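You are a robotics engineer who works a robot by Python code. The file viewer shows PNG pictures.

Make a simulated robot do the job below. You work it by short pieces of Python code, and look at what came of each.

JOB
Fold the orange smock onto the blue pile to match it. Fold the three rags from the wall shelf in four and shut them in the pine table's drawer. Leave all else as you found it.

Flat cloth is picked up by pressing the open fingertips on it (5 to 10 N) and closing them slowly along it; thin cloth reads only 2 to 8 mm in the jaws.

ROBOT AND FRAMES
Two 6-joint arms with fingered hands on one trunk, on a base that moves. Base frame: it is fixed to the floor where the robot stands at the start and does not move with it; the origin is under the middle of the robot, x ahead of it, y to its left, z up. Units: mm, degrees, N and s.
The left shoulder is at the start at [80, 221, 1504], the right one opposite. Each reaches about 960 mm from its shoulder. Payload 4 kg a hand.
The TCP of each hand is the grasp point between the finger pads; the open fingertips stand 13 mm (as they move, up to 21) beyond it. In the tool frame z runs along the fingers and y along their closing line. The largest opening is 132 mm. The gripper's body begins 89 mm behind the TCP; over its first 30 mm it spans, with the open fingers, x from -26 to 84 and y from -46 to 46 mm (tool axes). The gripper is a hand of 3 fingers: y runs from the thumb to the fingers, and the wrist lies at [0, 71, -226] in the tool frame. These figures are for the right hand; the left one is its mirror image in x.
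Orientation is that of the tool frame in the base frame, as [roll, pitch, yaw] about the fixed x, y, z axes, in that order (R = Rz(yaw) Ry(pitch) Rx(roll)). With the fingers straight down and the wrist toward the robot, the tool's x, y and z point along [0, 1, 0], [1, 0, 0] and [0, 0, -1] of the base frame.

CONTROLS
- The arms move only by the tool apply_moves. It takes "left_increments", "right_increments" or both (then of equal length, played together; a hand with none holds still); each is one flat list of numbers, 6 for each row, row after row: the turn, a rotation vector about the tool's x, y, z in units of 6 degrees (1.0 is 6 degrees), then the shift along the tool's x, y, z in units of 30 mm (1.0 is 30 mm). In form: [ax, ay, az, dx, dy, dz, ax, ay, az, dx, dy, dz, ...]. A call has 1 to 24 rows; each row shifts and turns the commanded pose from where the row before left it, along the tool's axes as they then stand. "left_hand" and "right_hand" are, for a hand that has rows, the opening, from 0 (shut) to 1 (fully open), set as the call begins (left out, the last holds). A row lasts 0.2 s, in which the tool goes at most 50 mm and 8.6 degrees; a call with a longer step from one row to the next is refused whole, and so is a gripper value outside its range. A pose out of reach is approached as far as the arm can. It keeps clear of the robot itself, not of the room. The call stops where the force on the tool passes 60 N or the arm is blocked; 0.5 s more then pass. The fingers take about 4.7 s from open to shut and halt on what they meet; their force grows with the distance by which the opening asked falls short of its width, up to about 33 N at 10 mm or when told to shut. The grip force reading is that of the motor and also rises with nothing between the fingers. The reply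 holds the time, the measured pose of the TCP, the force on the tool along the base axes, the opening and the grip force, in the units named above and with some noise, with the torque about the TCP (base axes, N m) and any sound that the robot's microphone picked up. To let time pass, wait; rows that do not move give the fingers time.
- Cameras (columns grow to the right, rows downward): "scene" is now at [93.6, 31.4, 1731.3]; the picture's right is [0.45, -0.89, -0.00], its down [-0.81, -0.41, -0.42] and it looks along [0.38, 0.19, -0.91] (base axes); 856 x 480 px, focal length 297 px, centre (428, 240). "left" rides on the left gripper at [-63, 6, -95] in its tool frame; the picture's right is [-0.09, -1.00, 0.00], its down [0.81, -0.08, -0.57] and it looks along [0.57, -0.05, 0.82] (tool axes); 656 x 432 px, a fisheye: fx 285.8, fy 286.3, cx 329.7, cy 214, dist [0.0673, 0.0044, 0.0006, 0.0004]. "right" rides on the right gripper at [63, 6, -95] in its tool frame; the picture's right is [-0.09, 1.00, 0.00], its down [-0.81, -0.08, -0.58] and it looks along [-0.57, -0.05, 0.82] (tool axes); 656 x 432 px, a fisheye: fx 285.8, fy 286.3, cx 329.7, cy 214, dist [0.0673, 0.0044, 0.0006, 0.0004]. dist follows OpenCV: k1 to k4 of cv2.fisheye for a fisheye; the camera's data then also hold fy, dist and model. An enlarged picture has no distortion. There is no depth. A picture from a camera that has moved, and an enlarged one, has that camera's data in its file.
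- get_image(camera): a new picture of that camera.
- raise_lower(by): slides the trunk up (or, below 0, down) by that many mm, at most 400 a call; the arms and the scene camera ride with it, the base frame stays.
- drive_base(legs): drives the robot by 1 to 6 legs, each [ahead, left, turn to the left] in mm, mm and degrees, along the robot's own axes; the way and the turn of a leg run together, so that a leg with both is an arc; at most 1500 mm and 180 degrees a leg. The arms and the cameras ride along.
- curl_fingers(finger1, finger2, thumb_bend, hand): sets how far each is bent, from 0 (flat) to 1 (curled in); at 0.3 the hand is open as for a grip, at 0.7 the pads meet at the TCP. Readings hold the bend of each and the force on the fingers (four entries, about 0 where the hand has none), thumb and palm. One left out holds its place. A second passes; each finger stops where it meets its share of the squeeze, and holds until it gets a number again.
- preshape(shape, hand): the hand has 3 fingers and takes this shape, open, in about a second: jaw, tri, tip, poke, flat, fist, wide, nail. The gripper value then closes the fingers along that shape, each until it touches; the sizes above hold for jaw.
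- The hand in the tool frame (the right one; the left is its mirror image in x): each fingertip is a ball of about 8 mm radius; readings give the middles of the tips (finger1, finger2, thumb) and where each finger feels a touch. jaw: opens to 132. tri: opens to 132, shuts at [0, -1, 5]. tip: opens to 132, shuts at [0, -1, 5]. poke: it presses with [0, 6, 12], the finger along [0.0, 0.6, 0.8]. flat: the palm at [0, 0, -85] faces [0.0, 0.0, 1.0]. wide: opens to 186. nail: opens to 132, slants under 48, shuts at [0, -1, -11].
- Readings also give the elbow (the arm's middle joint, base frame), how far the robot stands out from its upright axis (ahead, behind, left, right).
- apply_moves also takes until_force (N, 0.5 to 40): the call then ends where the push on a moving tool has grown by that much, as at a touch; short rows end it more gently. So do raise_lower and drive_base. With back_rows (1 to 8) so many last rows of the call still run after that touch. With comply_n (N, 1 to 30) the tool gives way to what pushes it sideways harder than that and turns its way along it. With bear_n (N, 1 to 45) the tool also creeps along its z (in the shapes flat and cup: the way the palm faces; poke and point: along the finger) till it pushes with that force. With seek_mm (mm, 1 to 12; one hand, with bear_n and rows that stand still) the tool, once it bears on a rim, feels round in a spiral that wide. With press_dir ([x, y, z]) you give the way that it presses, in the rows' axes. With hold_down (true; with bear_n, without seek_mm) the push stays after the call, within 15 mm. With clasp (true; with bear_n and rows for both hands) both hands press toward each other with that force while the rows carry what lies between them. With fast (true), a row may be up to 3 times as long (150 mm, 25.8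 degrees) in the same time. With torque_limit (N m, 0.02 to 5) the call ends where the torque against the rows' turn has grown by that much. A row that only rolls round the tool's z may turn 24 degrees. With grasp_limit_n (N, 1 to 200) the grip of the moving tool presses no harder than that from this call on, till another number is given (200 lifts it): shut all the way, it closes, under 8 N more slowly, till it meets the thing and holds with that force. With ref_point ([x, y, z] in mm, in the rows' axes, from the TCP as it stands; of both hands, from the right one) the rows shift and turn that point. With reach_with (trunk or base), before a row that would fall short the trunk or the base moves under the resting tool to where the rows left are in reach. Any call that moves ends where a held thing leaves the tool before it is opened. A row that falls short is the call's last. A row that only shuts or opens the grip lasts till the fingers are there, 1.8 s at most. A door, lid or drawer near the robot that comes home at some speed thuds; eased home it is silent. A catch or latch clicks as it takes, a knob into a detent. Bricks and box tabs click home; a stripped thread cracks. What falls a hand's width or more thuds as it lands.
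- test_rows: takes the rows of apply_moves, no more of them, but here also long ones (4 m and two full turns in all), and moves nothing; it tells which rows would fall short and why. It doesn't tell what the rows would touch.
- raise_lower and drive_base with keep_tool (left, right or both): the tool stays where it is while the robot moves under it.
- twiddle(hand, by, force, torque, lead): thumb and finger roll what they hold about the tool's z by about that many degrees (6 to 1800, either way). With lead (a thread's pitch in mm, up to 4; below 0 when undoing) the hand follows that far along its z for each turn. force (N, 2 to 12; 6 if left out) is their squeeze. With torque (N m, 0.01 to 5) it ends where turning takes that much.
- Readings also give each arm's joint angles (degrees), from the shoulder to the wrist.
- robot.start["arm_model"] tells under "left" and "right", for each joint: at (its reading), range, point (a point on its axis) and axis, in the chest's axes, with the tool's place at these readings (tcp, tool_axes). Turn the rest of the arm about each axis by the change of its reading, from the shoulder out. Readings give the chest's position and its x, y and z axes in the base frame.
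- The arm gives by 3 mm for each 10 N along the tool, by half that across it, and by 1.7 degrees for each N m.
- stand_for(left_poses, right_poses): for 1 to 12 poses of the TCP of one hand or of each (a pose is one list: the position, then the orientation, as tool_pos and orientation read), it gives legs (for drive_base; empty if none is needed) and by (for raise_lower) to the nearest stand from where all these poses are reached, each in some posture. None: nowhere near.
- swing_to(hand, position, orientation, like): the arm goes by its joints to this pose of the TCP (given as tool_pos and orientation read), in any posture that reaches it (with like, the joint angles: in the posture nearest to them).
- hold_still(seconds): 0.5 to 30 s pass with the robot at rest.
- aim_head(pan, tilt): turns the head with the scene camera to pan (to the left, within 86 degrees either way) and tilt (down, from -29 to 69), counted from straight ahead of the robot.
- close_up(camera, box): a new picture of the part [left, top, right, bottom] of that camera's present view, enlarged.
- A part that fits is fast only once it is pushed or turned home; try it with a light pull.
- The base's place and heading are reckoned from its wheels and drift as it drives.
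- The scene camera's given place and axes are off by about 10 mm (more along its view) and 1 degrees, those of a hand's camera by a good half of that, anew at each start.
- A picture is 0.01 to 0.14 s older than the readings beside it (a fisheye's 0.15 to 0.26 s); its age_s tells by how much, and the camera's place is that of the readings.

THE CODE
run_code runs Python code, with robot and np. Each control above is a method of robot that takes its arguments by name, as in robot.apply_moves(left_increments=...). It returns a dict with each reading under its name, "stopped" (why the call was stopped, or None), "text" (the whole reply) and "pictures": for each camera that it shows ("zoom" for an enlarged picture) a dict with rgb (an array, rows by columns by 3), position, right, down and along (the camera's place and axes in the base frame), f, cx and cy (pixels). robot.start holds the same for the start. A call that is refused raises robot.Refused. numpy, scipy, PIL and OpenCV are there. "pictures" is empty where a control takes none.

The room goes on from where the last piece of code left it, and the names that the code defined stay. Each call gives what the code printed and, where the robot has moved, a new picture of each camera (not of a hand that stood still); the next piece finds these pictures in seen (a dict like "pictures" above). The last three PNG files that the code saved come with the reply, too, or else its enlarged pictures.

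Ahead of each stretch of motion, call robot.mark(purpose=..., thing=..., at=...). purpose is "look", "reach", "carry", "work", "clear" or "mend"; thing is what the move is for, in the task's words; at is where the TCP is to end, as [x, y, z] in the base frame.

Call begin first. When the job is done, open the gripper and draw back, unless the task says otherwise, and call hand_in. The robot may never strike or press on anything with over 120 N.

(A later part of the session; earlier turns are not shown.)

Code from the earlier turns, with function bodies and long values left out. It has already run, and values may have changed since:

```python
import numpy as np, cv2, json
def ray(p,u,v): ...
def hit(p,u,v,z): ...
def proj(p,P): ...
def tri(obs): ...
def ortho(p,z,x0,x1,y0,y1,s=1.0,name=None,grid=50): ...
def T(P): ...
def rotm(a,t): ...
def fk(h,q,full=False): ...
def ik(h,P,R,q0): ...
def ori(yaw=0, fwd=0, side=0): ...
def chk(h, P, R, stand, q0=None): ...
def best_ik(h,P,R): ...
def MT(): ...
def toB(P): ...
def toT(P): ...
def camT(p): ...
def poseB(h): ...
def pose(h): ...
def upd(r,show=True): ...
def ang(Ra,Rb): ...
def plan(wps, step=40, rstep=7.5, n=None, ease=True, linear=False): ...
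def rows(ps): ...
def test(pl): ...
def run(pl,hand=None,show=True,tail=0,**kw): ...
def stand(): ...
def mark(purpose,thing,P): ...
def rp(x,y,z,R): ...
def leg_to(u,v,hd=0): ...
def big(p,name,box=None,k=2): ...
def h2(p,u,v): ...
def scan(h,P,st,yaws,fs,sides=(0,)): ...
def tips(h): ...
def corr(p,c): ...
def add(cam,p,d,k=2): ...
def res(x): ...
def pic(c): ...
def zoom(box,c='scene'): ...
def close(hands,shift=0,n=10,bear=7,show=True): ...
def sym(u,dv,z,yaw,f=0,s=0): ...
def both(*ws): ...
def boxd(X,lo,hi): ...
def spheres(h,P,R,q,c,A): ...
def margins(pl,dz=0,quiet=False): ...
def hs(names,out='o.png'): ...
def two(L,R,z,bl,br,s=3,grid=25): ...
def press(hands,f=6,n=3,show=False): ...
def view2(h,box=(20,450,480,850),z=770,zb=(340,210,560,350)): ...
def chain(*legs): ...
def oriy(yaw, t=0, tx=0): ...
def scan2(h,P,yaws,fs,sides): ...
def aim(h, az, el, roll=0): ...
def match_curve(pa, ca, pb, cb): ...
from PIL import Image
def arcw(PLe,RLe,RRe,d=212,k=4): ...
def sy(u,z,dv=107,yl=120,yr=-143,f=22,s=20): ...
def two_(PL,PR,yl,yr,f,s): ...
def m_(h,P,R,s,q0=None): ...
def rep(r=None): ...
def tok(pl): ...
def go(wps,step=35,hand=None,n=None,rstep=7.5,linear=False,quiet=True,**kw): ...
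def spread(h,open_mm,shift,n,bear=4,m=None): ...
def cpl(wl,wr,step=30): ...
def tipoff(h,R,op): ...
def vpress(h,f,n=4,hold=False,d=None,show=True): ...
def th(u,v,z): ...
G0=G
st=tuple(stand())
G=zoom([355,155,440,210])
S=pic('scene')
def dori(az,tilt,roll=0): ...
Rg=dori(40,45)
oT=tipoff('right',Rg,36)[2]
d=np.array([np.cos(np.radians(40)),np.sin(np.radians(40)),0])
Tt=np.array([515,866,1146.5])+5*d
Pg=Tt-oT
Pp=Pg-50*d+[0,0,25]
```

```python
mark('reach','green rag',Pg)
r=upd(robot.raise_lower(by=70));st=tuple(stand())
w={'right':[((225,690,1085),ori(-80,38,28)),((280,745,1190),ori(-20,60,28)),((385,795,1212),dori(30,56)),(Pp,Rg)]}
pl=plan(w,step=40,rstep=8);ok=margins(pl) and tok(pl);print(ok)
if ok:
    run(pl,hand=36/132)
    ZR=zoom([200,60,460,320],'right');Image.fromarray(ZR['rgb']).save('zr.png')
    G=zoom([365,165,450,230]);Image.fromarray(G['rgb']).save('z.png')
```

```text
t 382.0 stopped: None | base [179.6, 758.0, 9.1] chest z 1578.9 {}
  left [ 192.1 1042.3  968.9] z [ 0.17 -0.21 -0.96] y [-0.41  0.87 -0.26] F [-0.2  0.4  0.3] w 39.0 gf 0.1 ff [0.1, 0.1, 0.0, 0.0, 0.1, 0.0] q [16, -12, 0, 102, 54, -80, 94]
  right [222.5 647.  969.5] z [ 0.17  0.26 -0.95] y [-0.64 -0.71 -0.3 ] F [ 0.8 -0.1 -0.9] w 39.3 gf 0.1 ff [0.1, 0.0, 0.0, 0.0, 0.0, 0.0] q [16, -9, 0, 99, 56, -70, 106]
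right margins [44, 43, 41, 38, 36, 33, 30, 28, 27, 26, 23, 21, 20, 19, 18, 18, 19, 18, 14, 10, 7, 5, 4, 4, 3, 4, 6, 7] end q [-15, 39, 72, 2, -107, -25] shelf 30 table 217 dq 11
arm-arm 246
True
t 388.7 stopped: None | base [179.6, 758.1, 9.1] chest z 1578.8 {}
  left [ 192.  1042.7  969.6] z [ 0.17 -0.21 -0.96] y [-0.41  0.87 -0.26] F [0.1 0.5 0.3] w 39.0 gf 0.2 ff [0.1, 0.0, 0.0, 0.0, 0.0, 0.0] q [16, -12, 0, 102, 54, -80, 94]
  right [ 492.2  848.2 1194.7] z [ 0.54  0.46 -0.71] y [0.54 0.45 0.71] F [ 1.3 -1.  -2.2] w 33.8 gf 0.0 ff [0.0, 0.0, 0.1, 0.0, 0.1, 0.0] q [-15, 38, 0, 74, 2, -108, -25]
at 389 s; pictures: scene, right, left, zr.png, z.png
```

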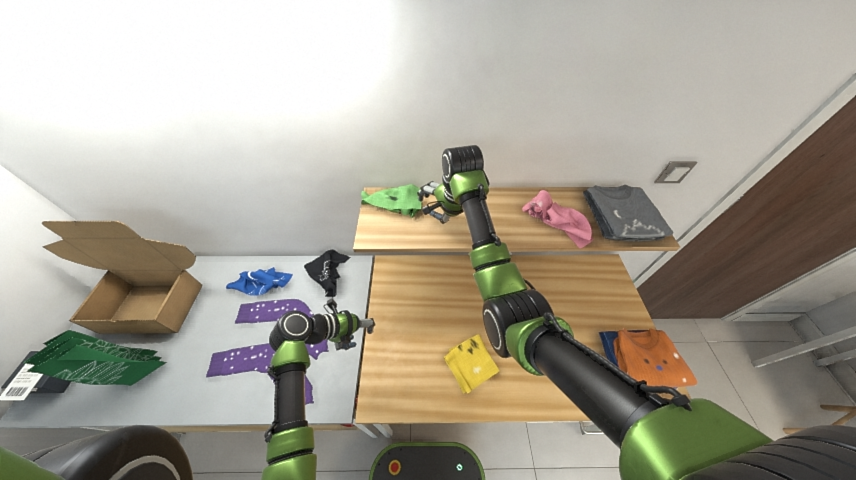

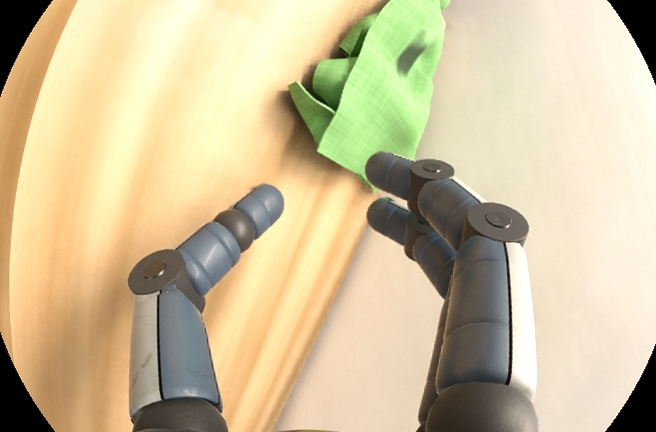

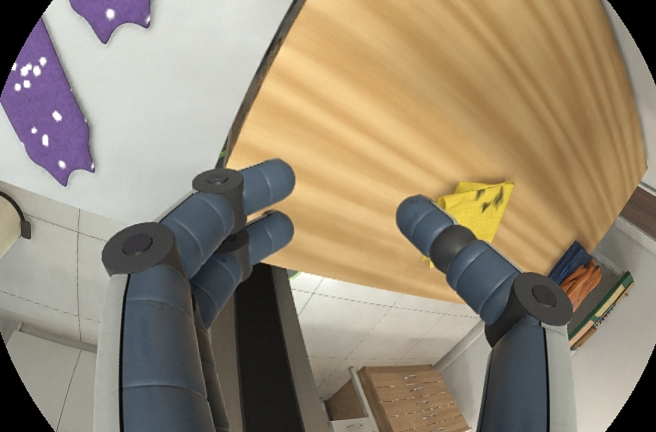

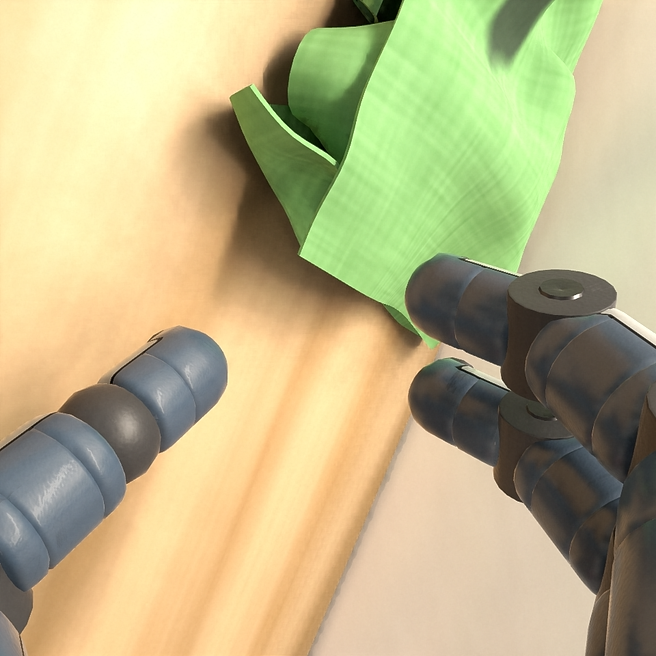

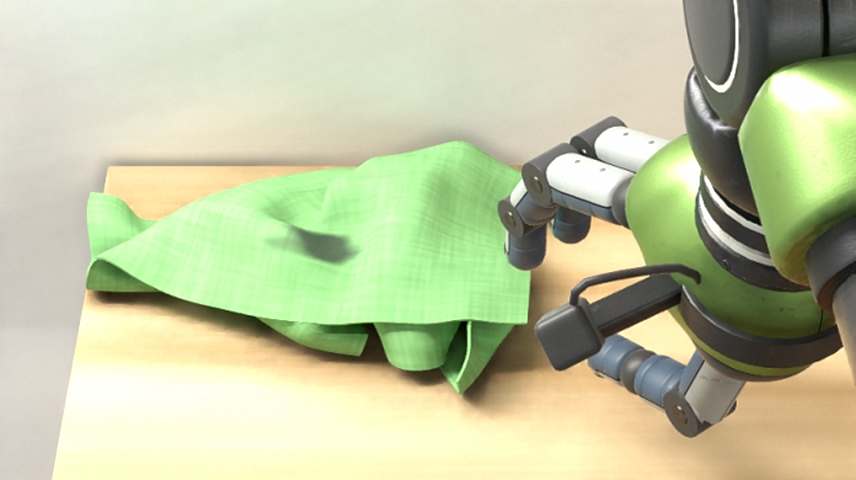

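```python
print(ZR['position'],G['position'])
print('P1',tri([(G,528,323),(ZR,299,255)]),tri([(G0,650,311),(ZR,299,255)]))
print('P3',tri([(G,461,394),(ZR,230,98)]))
print('cross',tri([(G,470,321),(ZR,337,165)]))
for z in (1150,1155,1160,1165):print(hit(ZR,299,255,z).round(1),hit(G,528,323,z).round(1))
print(tips('right'))
ZRa=ZR
```

```text
[ 399.7615785   857.11914922 1270.43980532] [-119.42247719  849.67563093 1807.68090772]
P1 (array([ 466.01727226,  865.61468548, 1204.09796713]), [0.4100496061103274, 0.41004960611042685]) (array([ 543.73120119,  874.78769013, 1128.07580678]), [2.286136735659848, 2.2861367356599005])
P3 (array([ 481.28565823,  894.51165451, 1149.55147911]), [1.196927232093356, 1.1969272320937436])
cross (array([ 495.52388263,  889.5536204 , 1174.95994999]), [0.45496622522398483, 0.4549662252237866])
[ 519.   872.6 1150. ] [ 519.1  867.  1150. ]
[ 514.1  871.9 1155. ] [ 514.3  866.9 1155. ]
[ 509.1  871.3 1160. ] [ 509.4  866.7 1160. ]
[ 504.2  870.7 1165. ] [ 504.5  866.6 1165. ]
[[ 501.6832404   872.08709534 1209.28767051]
 [ 517.15347328  853.8702635  1208.6802726 ]
 [ 479.88896396  838.21701326 1173.20433566]]
at 389 s; pictures: none, as the robot has not moved
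```

```python
P1=np.array([513,870,1156.])
oT=tipoff('right',Rg,34)[2]
go({'right':[(np.r_[P1[:2],1150]-20*d-oT,Rg)]},step=12)
ZR=zoom([220,100,420,300],'right');Image.fromarray(ZR['rgb']).save('zr.png')
G=zoom([385,175,450,230]);Image.fromarray(G['rgb']).save('z.png')
print(tips('right'))
```

```text
right margins [8, 9, 11, 13, 13] end q [-16, 42, 64, 2, -101, -24] shelf 8 table 384 dq 2
Traceback (most recent call last):
  File "code162", line 4, in <module>
    go({'right':[(np.r_[P1[:2],1150]-20*d-oT,Rg)]},step=12)
    ~~^^^^^^^^^^^^^^^^^^^^^^^^^^^^^^^^^^^^^^^^^^^^^^^^^^^^^
  File "code129", line 12, in go
    assert margins(pl,quiet=quiet),'path not ok'
           ~~~~~~~^^^^^^^^^^^^^^^^
AssertionError: path not ok
at 389 s; pictures: none, as the robot has not moved
```

```python
def go2(wps,step=35,hand=None,n=None,rstep=7.5,linear=False,**kw):
    pl=plan(wps,step=step,n=n,rstep=rstep,linear=linear);margins(pl);assert tok(pl),'falls short'
    return run(pl,hand=hand,**kw)
go2({'right':[(np.r_[P1[:2],1150]-20*d-oT,Rg)]},step=12)
ZR=zoom([220,100,420,300],'right');Image.fromarray(ZR['rgb']).save('zr.png')
G=zoom([385,175,450,230]);Image.fromarray(G['rgb']).save('z.png')
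print(tips('right'))
```

```text
right margins [8, 9, 11, 13, 13] end q [-16, 42, 64, 2, -101, -24] shelf 8 table 384 dq 2
arm-arm 276
t 390.2 stopped: None | base [179.6, 758.1, 9.1] chest z 1578.8 {}
  left [ 192.3 1042.7  969.4] z [ 0.17 -0.21 -0.96] y [-0.41  0.87 -0.26] F [0.1 0.6 0.7] w 39.0 gf 0.1 ff [0.0, 0.0, 0.1, 0.1, 0.0, 0.1] q [16, -12, 0, 102, 54, -80, 94]
  right [ 510.3  866.6 1170.6] z [ 0.54  0.45 -0.71] y [0.54 0.45 0.71] F [ 1.3 -0.6 -1.7] w 33.8 gf 0.0 ff [0.1, 0.0, 0.1, 0.0, 0.0, 0.1] q [-16, 41, 0, 65, 2, -102, -24]
[[ 519.83894792  890.48515539 1185.18767051]
 [ 535.27736289  872.24135066 1184.5802726 ]
 [ 497.98559026  856.65316306 1149.10433566]]
at 390 s; pictures: scene, right, zr.png, z.png
```

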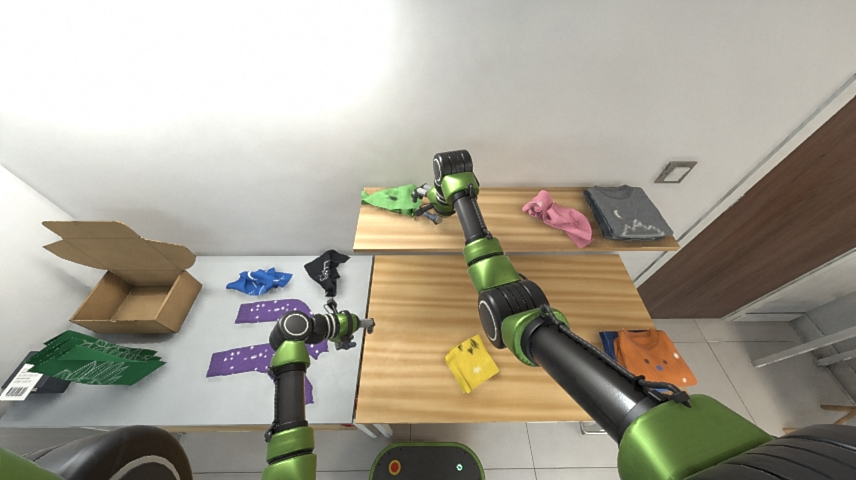

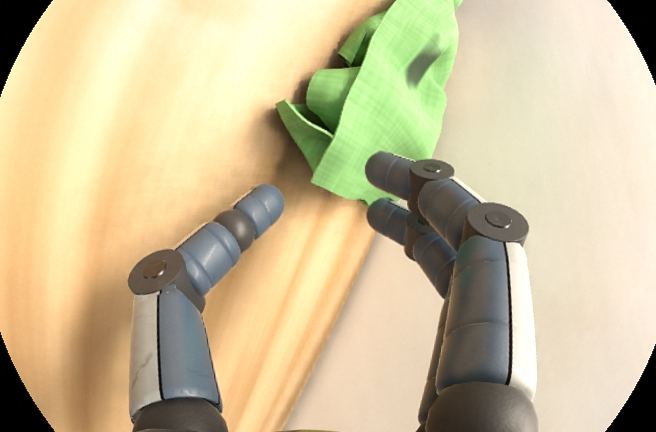

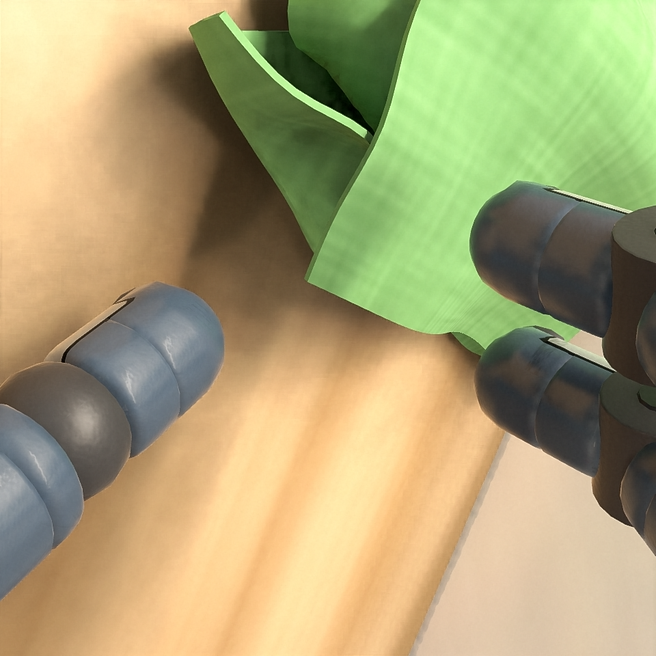

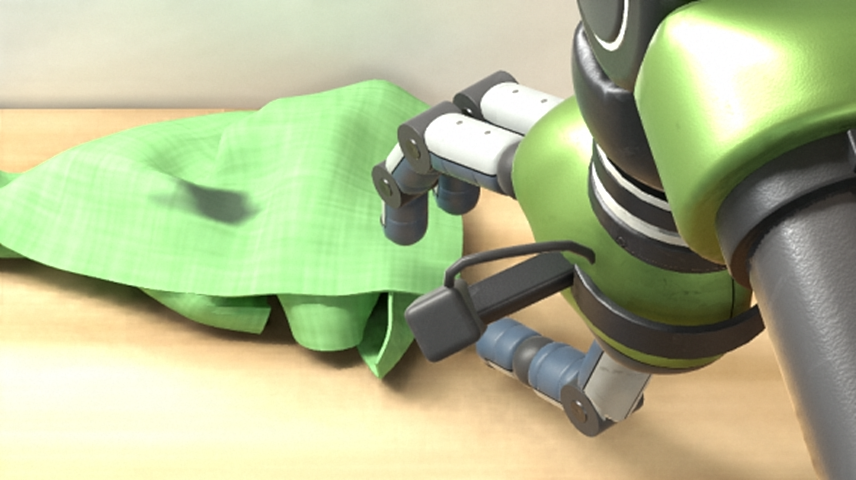

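```python
print('P1',tri([(ZRa,299,255),(ZR,305,279)]))
print('P3',tri([(ZRa,230,98),(ZR,189,27)]))
print('P3b',tri([(ZRa,253,85),(ZR,224,11)]))
print('thumb check',proj(ZR,tips('right')),proj(G,tips('right')))
for z in (1150,1155,1160,1165):print(hit(ZR,305,279,z).round(1))
```

```text
P1 (array([ 525.83025127,  873.4183225 , 1142.53987995]), [0.4077290916201037, 0.407729091620084])
P3 (array([ 497.06203505,  902.31395052, 1127.69124525]), [0.31976870546784325, 0.319768705467899])
P3b (array([ 492.55848172,  903.840552  , 1141.01162869]), [0.3342640049675469, 0.33426400496748504])
thumb check [[537.60310593 240.00360867]
 [531.34216318 382.08866612]
 [168.44641409 352.14330822]] [[388.46670042 221.49044477]
 [442.54194632 190.95416102]
 [488.72221163 340.5395715 ]]
[ 517.5  873.5 1150. ]
[ 512.4  873.6 1155. ]
[ 507.2  873.8 1160. ]
[ 502.1  873.9 1165. ]
at 390 s; pictures: none, as the robot has not moved
```

```python
Rg=dori(44,39);oT=tipoff('right',Rg,34)[2];d=np.array([np.cos(np.radians(44)),np.sin(np.radians(44)),0])
Tt=np.array([520.8,875.2,1143.0])
go2({'right':[(Tt-17*d-oT+[0,0,0.5],Rg),(Tt-oT,Rg)]},step=7)
ZR=zoom([220,100,420,300],'right');Image.fromarray(ZR['rgb']).save('zr.png')
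print(tips('right'))
```

```text
right margins [13, 14, 14, 15, 16, 18, 18] end q [-17, 54, 42, 0, -96, -27] shelf 6 table 382 dq 5
arm-arm 277
t 392.1 stopped: None | base [179.6, 758.1, 9.1] chest z 1578.8 {}
  left [ 192.3 1042.9  969.4] z [ 0.17 -0.21 -0.96] y [-0.41  0.87 -0.26] F [-0.   0.4  0.2] w 39.0 gf 0.0 ff [0.0, 0.0, 0.0, 0.0, 0.0, 0.0] q [16, -12, 0, 102, 54, -80, 94]
  right [ 533.7  887.8 1161.5] z [ 0.45  0.43 -0.78] y [0.55 0.54 0.63] F [ 0.6 -0.8 -2.2] w 33.8 gf 0.0 ff [0.0, 0.0, 0.0, 0.0, 0.1, 0.1] q [-18, 53, 0, 43, -1, -97, -27]
[[ 542.38244346  913.37946422 1173.53592754]
 [ 559.10546969  896.29959651 1173.12542463]
 [ 520.7745851   875.31878177 1141.77644221]]
at 392 s; pictures: scene, right, zr.png
```

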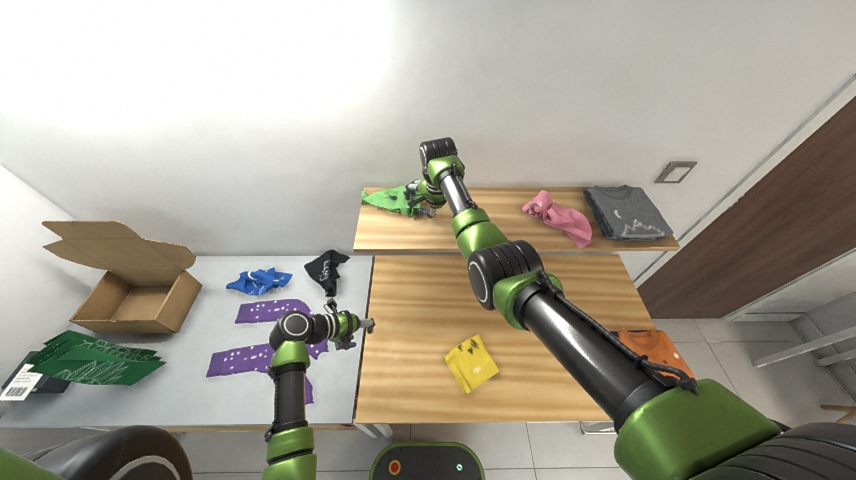

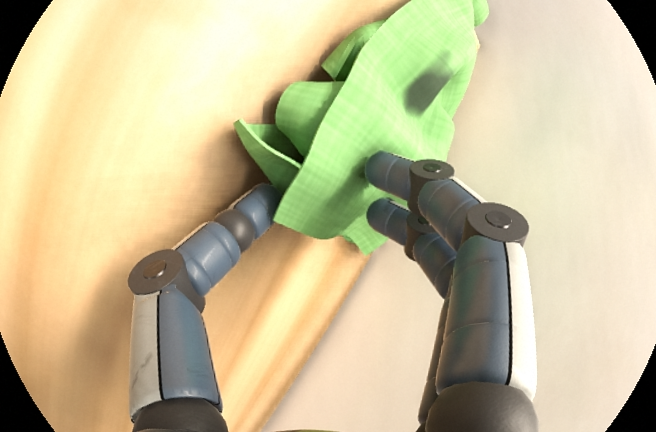

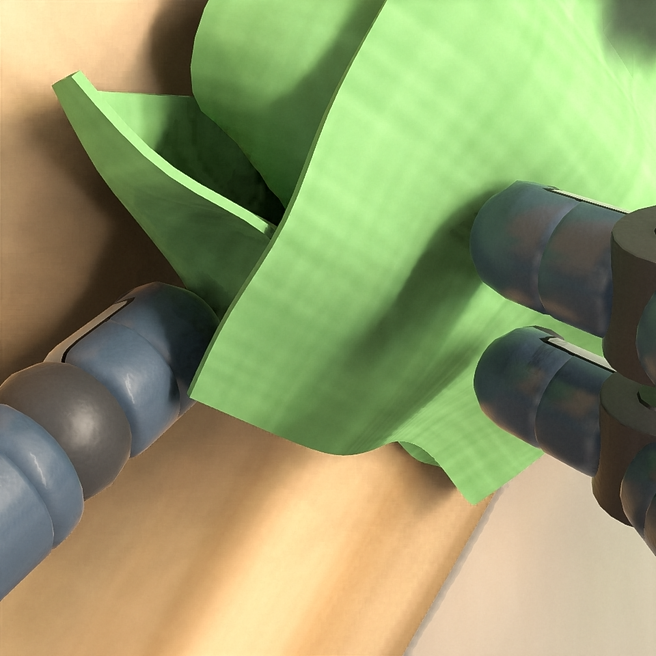

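```python
for z in (1150,1153,1156,1160):print(hit(ZR,189,398,z).round(1))
print(tri([(ZRa,299,255),(ZR,189,398)]))
G=zoom([395,185,450,230]);Image.fromarray(G['rgb']).save('z.png')
```

```text
[ 521.3  871.8 1150. ]
[ 518.9  872.6 1153. ]
[ 516.5  873.4 1156. ]
[ 513.3  874.4 1160. ]
(array([ 520.08947985,  872.328091  , 1150.14618655]), [0.924570515475586, 0.9245705154757247])
at 392 s; pictures: z.png
```

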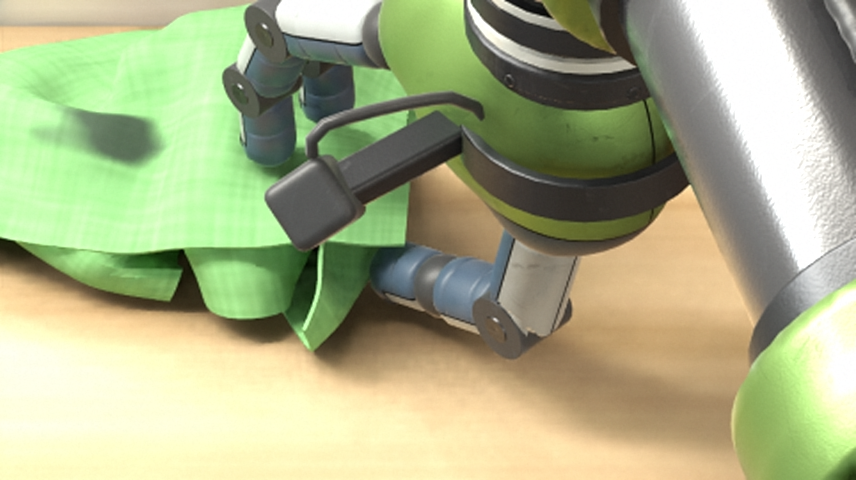

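```python
Rg2=dori(44,55);oT2=tipoff('right',Rg2,34)[2]
T2=np.array([524,878.3,1149.0])
go2({'right':[(T2-oT2,Rg2)]},n=5)
ZR=zoom([220,100,420,300],'right');Image.fromarray(ZR['rgb']).save('zr0.png')
print(tips('right'))
P,R=pose('right')
dv=R.T@(np.array([0,0,6.0]))+np.array([0,-17,0])
Rr=np.zeros((9,6));Rr[:6,3:]=dv/6/30
r=upd(robot.apply_moves(right_increments=Rr.ravel().tolist(),right_hand=0.0))
print(tips('right'))
ZR=zoom([220,100,420,300],'right');Image.fromarray(ZR['rgb']).save('zr.png')
```

```text
right margins [19, 20, 22, 24, 25] end q [-15, 41, 62, 7, -90, -28] shelf -1 table 374 dq 5
arm-arm 277
t 393.5 stopped: None | base [179.6, 758.1, 9.1] chest z 1578.8 {}
  left [ 192.2 1042.7  969.4] z [ 0.17 -0.21 -0.96] y [-0.41  0.87 -0.26] F [-0.4  0.6  0.4] w 39.0 gf 0.1 ff [0.0, 0.1, 0.0, 0.1, 0.1, 0.0] q [16, -12, 0, 102, 54, -80, 94]
  right [ 531.7  885.3 1172. ] z [ 0.59  0.57 -0.58] y [0.42 0.4  0.82] F [ 1.4 -0.2 -3.1] w 33.8 gf 0.0 ff [0.1, 0.0, 0.0, 0.0, 0.1, 0.1] q [-15, 41, 0, 63, 7, -90, -28]
[[ 537.55024728  907.84025126 1190.20524662]
 [ 554.26248291  890.75321795 1189.671887  ]
 [ 522.92760039  877.19178136 1148.12164542]]
t 395.5 stopped: None | base [179.6, 758.1, 9.1] chest z 1578.8 {}
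  left [ 192.3 1042.7  969.4] z [ 0.17 -0.21 -0.96] y [-0.41  0.87 -0.26] F [-0.2  0.8  0.4] w 39.0 gf 0.0 ff [0.1, 0.0, 0.0, 0.0, 0.1, 0.0] q [16, -12, 0, 102, 54, -80, 94]
  right [ 524.6  878.9 1164.5] z [ 0.59  0.57 -0.58] y [0.42 0.4  0.82] F [ 2.  -0.  -2.2] w 0.0 gf 32.7 ff [0.1, 0.0, 0.0, 0.0, 0.0, 0.0] q [-14, 39, 0, 65, 7, -90, -28]
[[ 520.37714629  892.33482219 1164.2341812 ]
 [ 537.12806234  874.59213343 1163.26784436]
 [ 524.78498917  879.93579946 1158.98488065]]
at 396 s; pictures: scene, right, zr0.png, zr.png
```

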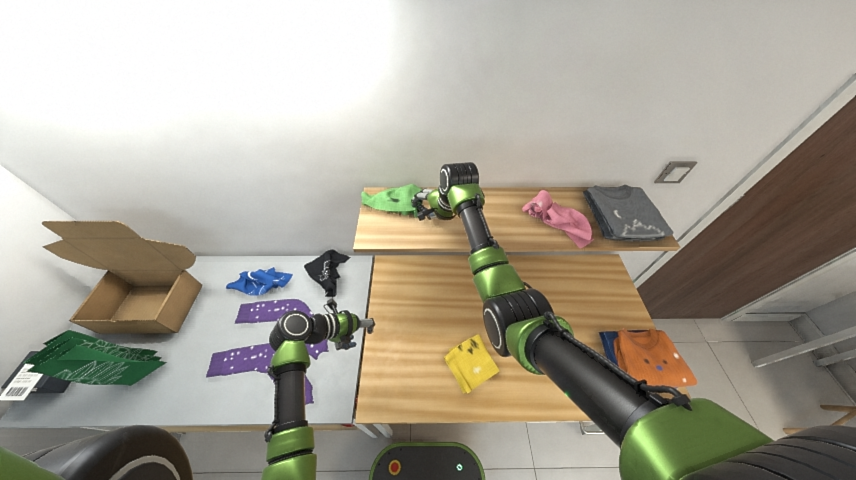

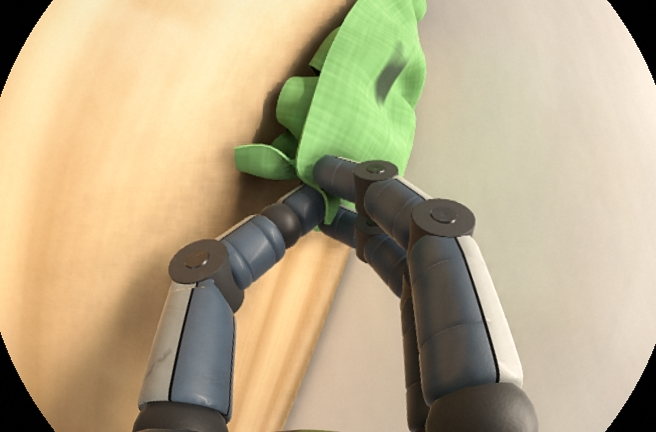

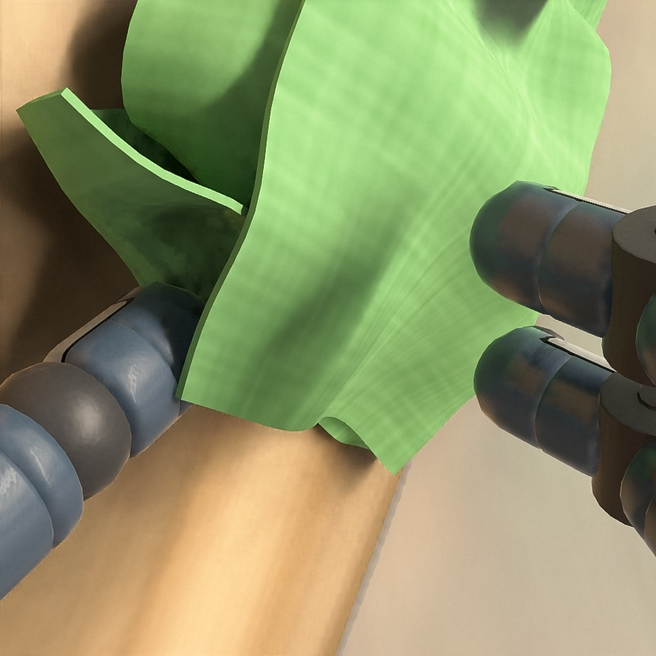

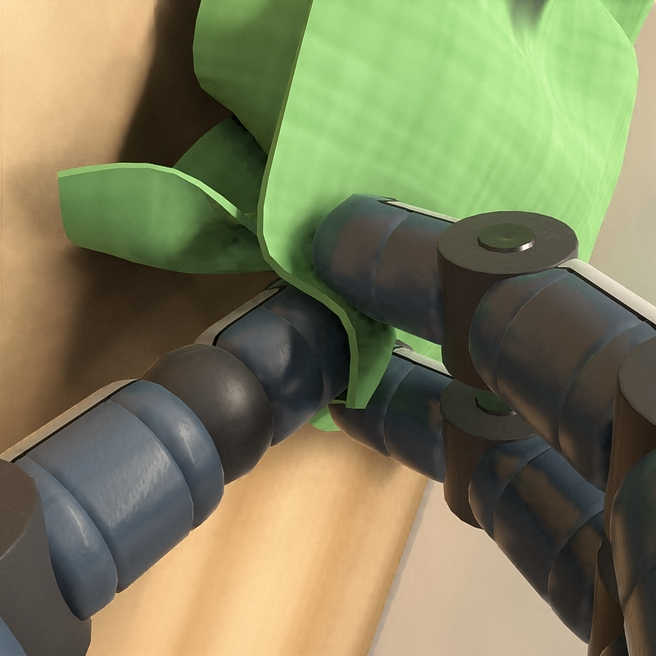

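```python
mark('carry','green rag',(235,835,1175))
w={'right':[((505,862,1205),dori(40,56)),((420,845,1235),dori(25,60)),((300,838,1215),ori(0,62,12)),((235,835,1175),ori(-10,60,18))],}
pl=plan(w,step=24);margins(pl);assert tok(pl);run(pl)
robot.hold_still(seconds=2.0)
Z=zoom([360,250,520,400]);Image.fromarray(Z['rgb']).save('z.png')
```

```text
right margins [23, 20, 17, 14, 12, 10, 9, 9, 9, 9, 10, 12, 13, 16, 17, 17, 16] end q [-30, -11, 130, 9, -89, 42] shelf 0 table 375 dq 7
arm-arm 163
t 399.5 stopped: None | base [179.6, 758.0, 9.1] chest z 1578.8 {}
  left [ 192.4 1042.5  969.4] z [ 0.17 -0.21 -0.96] y [-0.41  0.87 -0.26] F [-0.2  0.2  0.3] w 39.0 gf 0.0 ff [0.0, 0.0, 0.0, 0.0, 0.0, 0.1] q [16, -12, 0, 102, 54, -80, 94]
  right [ 234.7  834.1 1175.7] z [ 0.86  0.16 -0.48] y [ 0.5  -0.43  0.75] F [ 1.5 -1.1 -3.8] w 0.0 gf 33.4 ff [0.0, 0.0, 0.0, 0.1, 0.1, 0.1] q [-30, -11, 0, 131, 10, -89, 42]
at 402 s; pictures: scene, right, z.png
```

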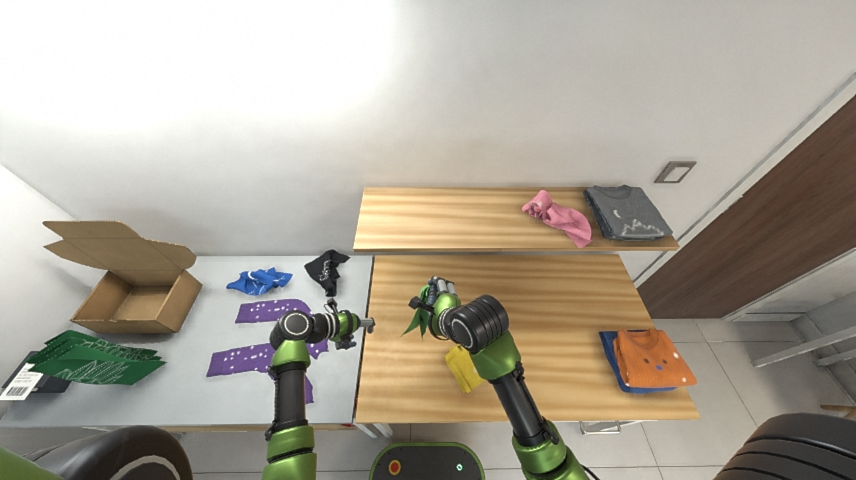

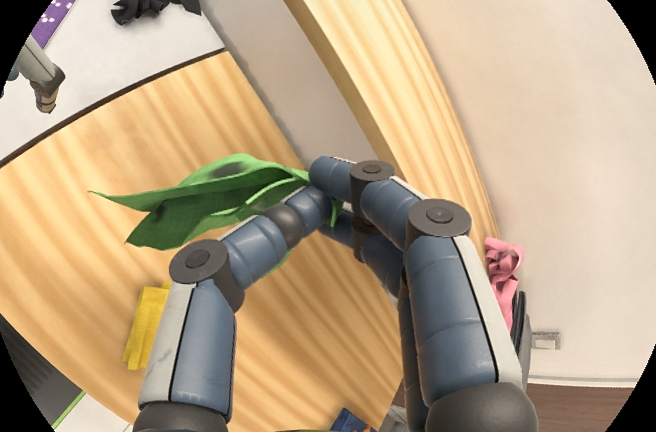

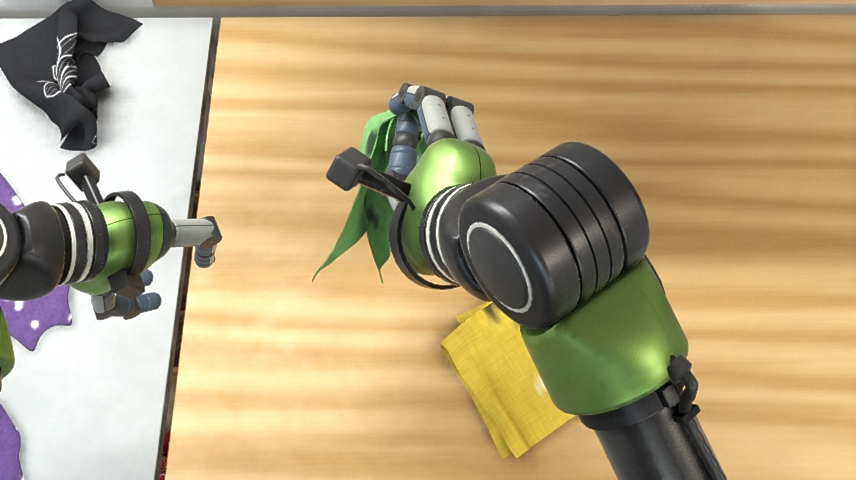

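```python
Z=zoom([385,275,455,350]);Image.fromarray(Z['rgb']).save('z.png')
ZR=zoom([70,100,330,300],'right');Image.fromarray(ZR['rgb']).save('zr.png')
L=pic('left');Image.fromarray(L['rgb']).resize((1312,864)).save('l.png')
```

```text
at 406 s; pictures: z.png, zr.png, l.png
```

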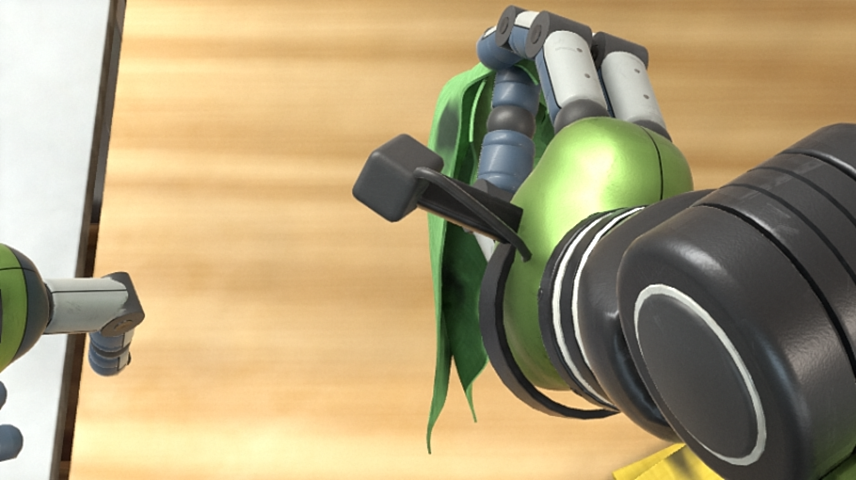

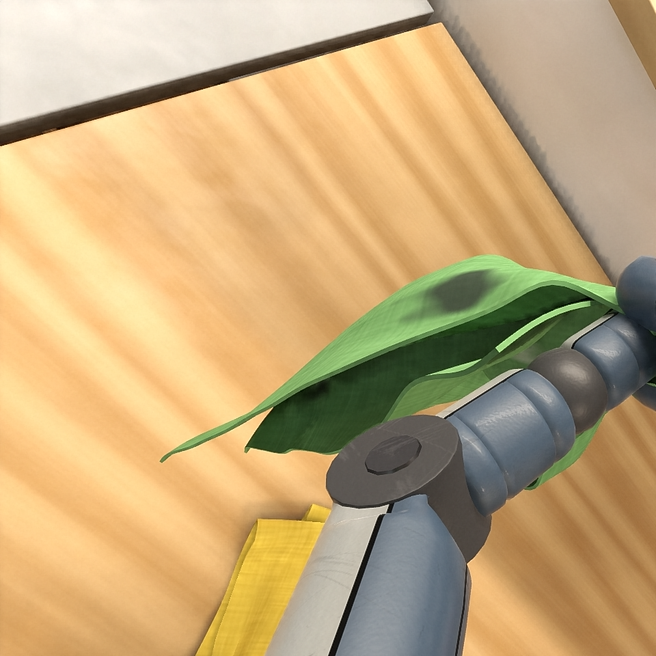

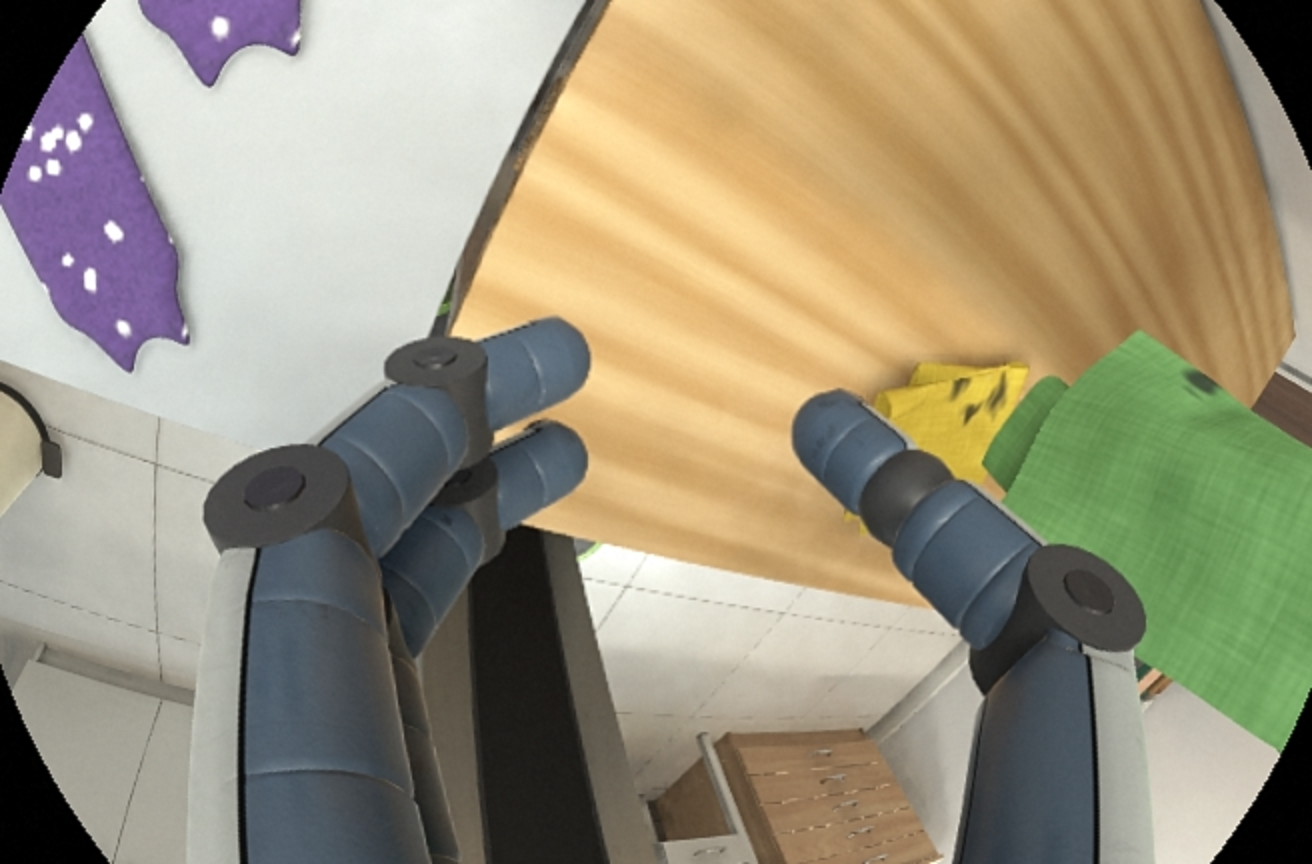

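```python
Z=zoom([385,275,455,350]);ZR2=zoom([70,100,330,300],'right');L=pic('left')
Image.fromarray(Z['rgb']).save('z.png')
ZR=zoom([220,120,380,280],'right');Image.fromarray(ZR['rgb']).save('zr.png')
Image.fromarray(ZR2['rgb']).save('zr2.png')
print(tri([(Z,430,453),(ZR2,163,461)]))
print(tri([(Z,476,421),(ZR2,246,451)]),tri([(L,491.5,232.5),(ZR2,246,451)]))
print(ZR['position'],L['position'])
```

```text
(array([173.20352854, 869.19828719, 933.85839632]), [1.3539129945368276, 1.3539129945369195])
(array([201.81259024, 848.53817753, 894.32617604]), [0.9401012081161461, 0.9401012081158544]) (array([201.11268019, 848.03330775, 898.46595804]), [0.4952576956188403, 0.4952576956187768])
[ 158.46071366  873.66383631 1258.85490499] [ 229.20459098 1096.28177572 1054.90128599]
at 406 s; pictures: z.png, zr.png, zr2.png
```

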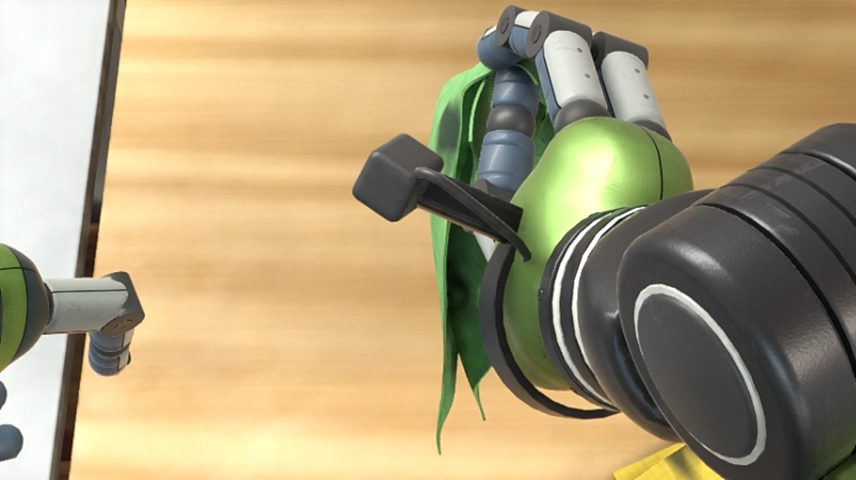

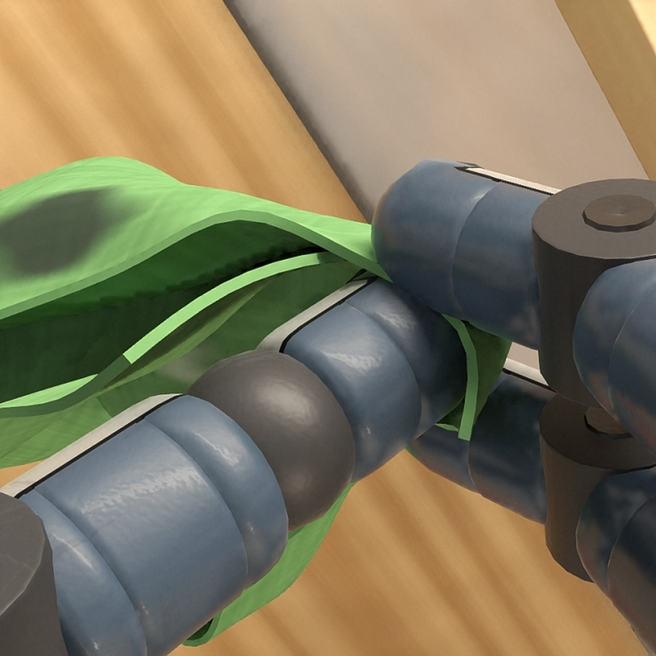

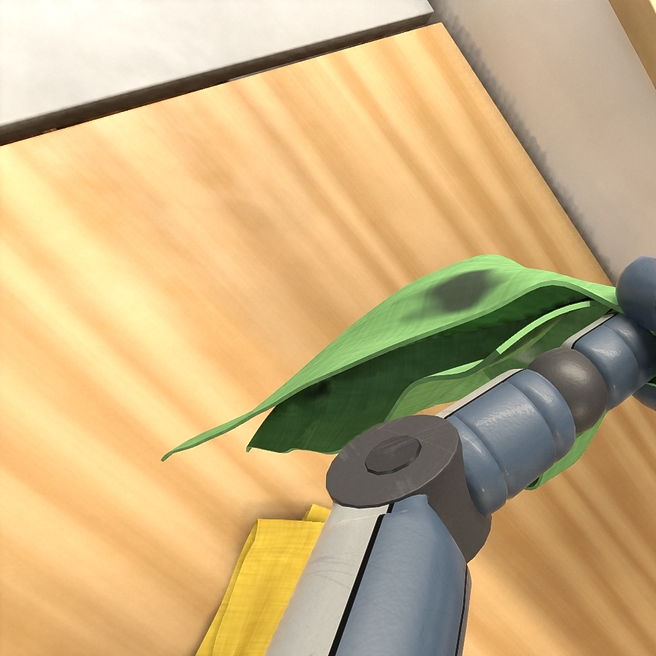

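```python
for i in range(3):
    Z=zoom([385,275,455,350]);ZR2=zoom([70,100,330,300],'right')
    def tipg(p,box,mode):
        a=p['rgb'].astype(int);m=(a[...,1]>a[...,0]+12)&(a[...,1]>a[...,2]+12);x0,y0,x1,y1=box;ys,xs=np.nonzero(m[y0:y1,x0:x1])
        k=np.argmax(ys*mode[1]+xs*mode[0]);return xs[k]+x0,ys[k]+y0
    a=tipg(Z,(380,380,470,479),(0,1));b=tipg(ZR2,(100,400,235,520),(-1,0.4));Pf=tri([(Z,*a),(ZR2,*b)]);print(a,b,Pf)
    import time;time.sleep(0.4)
Pf=Pf[0]
for yaw in (80,90):
    print([ (f,m_('left',Pf+[12,-2,14],ori(yaw,f,0),st,[0,-20,110,60,-60,40])[0],m_('left',Pf+[-45,-2,30],ori(yaw,f,0),st,[0,-20,110,60,-60,40])[0]) for f in (50,60,70,80,90)])
```

```text
(np.int64(439), np.int64(452)) (np.int64(163), np.int64(459)) (array([174.20122714, 867.49403947, 931.16474617]), [1.0223884075551994, 1.0223884075550562])
(np.int64(439), np.int64(452)) (np.int64(163), np.int64(459)) (array([174.20122714, 867.49403947, 931.16474617]), [1.0223884075551994, 1.0223884075550562])
(np.int64(439), np.int64(452)) (np.int64(163), np.int64(459)) (array([174.20122714, 867.49403947, 931.16474617]), [1.0223884075551994, 1.0223884075550562])
[(50, 46, 39), (60, 45, 38), (70, 46, 39), (80, -29, 42), (90, -28, -54)]
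[(50, 46, 39), (60, 45, 39), (70, -21, 40), (80, -26, -56), (90, -25, -47)]
at 406 s; pictures: 532_zoom.png, 533_zoom.png, 534_zoom.png
```

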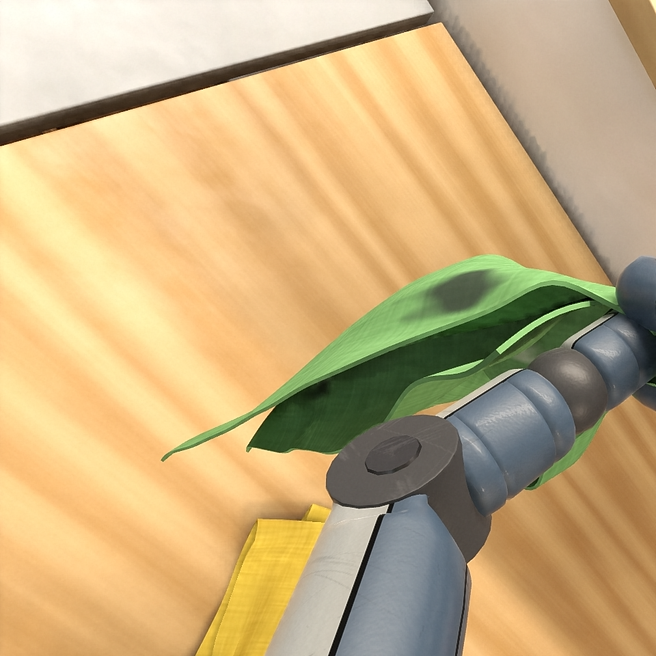

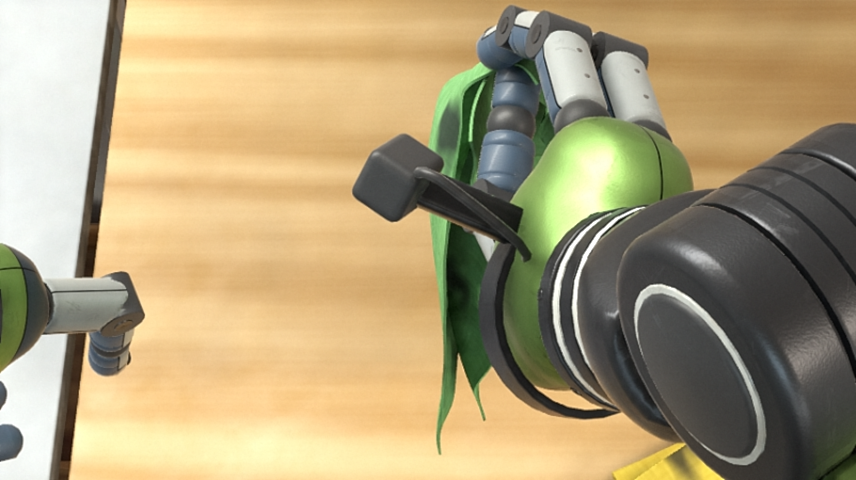

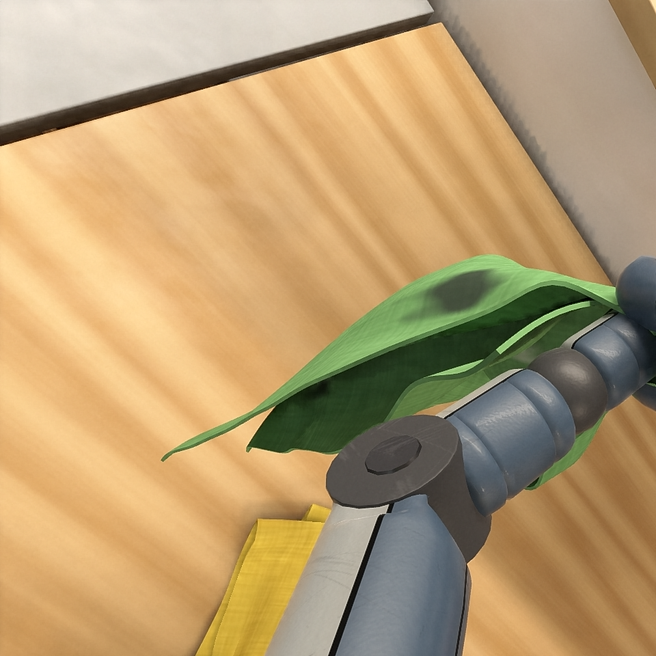

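```python
Ra=ori(88,68,0);Pa=Pf+[12,-2,14];Pp=Pa-55*Ra[:,2]
mark('reach','green rag',Pa)
w={'left':[((150,970,972),ori(100,42,-6)),((128,895,970),ori(90,62,0)),(Pp,Ra)]}
pl=plan(w,step=28);ok=margins(pl) and tok(pl);print(ok,Pp)
if ok:
    run(pl,hand=30/132)
    ZL=zoom([200,20,460,280],'left');Image.fromarray(ZL['rgb']).save('zl.png')
    Z=zoom([385,290,455,365]);Image.fromarray(Z['rgb']).save('z.png')
    ZR=zoom([20,100,280,300],'right');Image.fromarray(ZR['rgb']).save('zr.png')
```

```text
left margins [37, 40, 39, 37, 37, 35, 33, 32, 32, 34, 37, 39] end q [-54, -26, 92, 63, 13, 44] shelf 129 table 197 dq 13
arm-arm 93
True [135.20611514 865.49403947 965.7681088 ]
t 408.8 stopped: None | base [179.6, 758.0, 9.1] chest z 1578.8 {}
  left [134.7 865.7 965.9] z [ 0.93 -0.   -0.37] y [0.02 1.   0.03] F [-1.5 -1.3  0.6] w 29.3 gf 0.1 ff [0.1, 0.0, 0.0, 0.0, 0.0, 0.2] q [-55, -27, 0, 92, 64, 13, 44]
  right [ 234.4  834.1 1175.2] z [ 0.86  0.16 -0.48] y [ 0.5  -0.43  0.75] F [ 1.6 -1.2 -3.5] w 0.0 gf 33.6 ff [0.0, 0.0, 0.0, 0.1, 0.1, 0.0] q [-30, -11, 0, 130, 10, -89, 42]
at 409 s; pictures: scene, left, zl.png, z.png, zr.png
```

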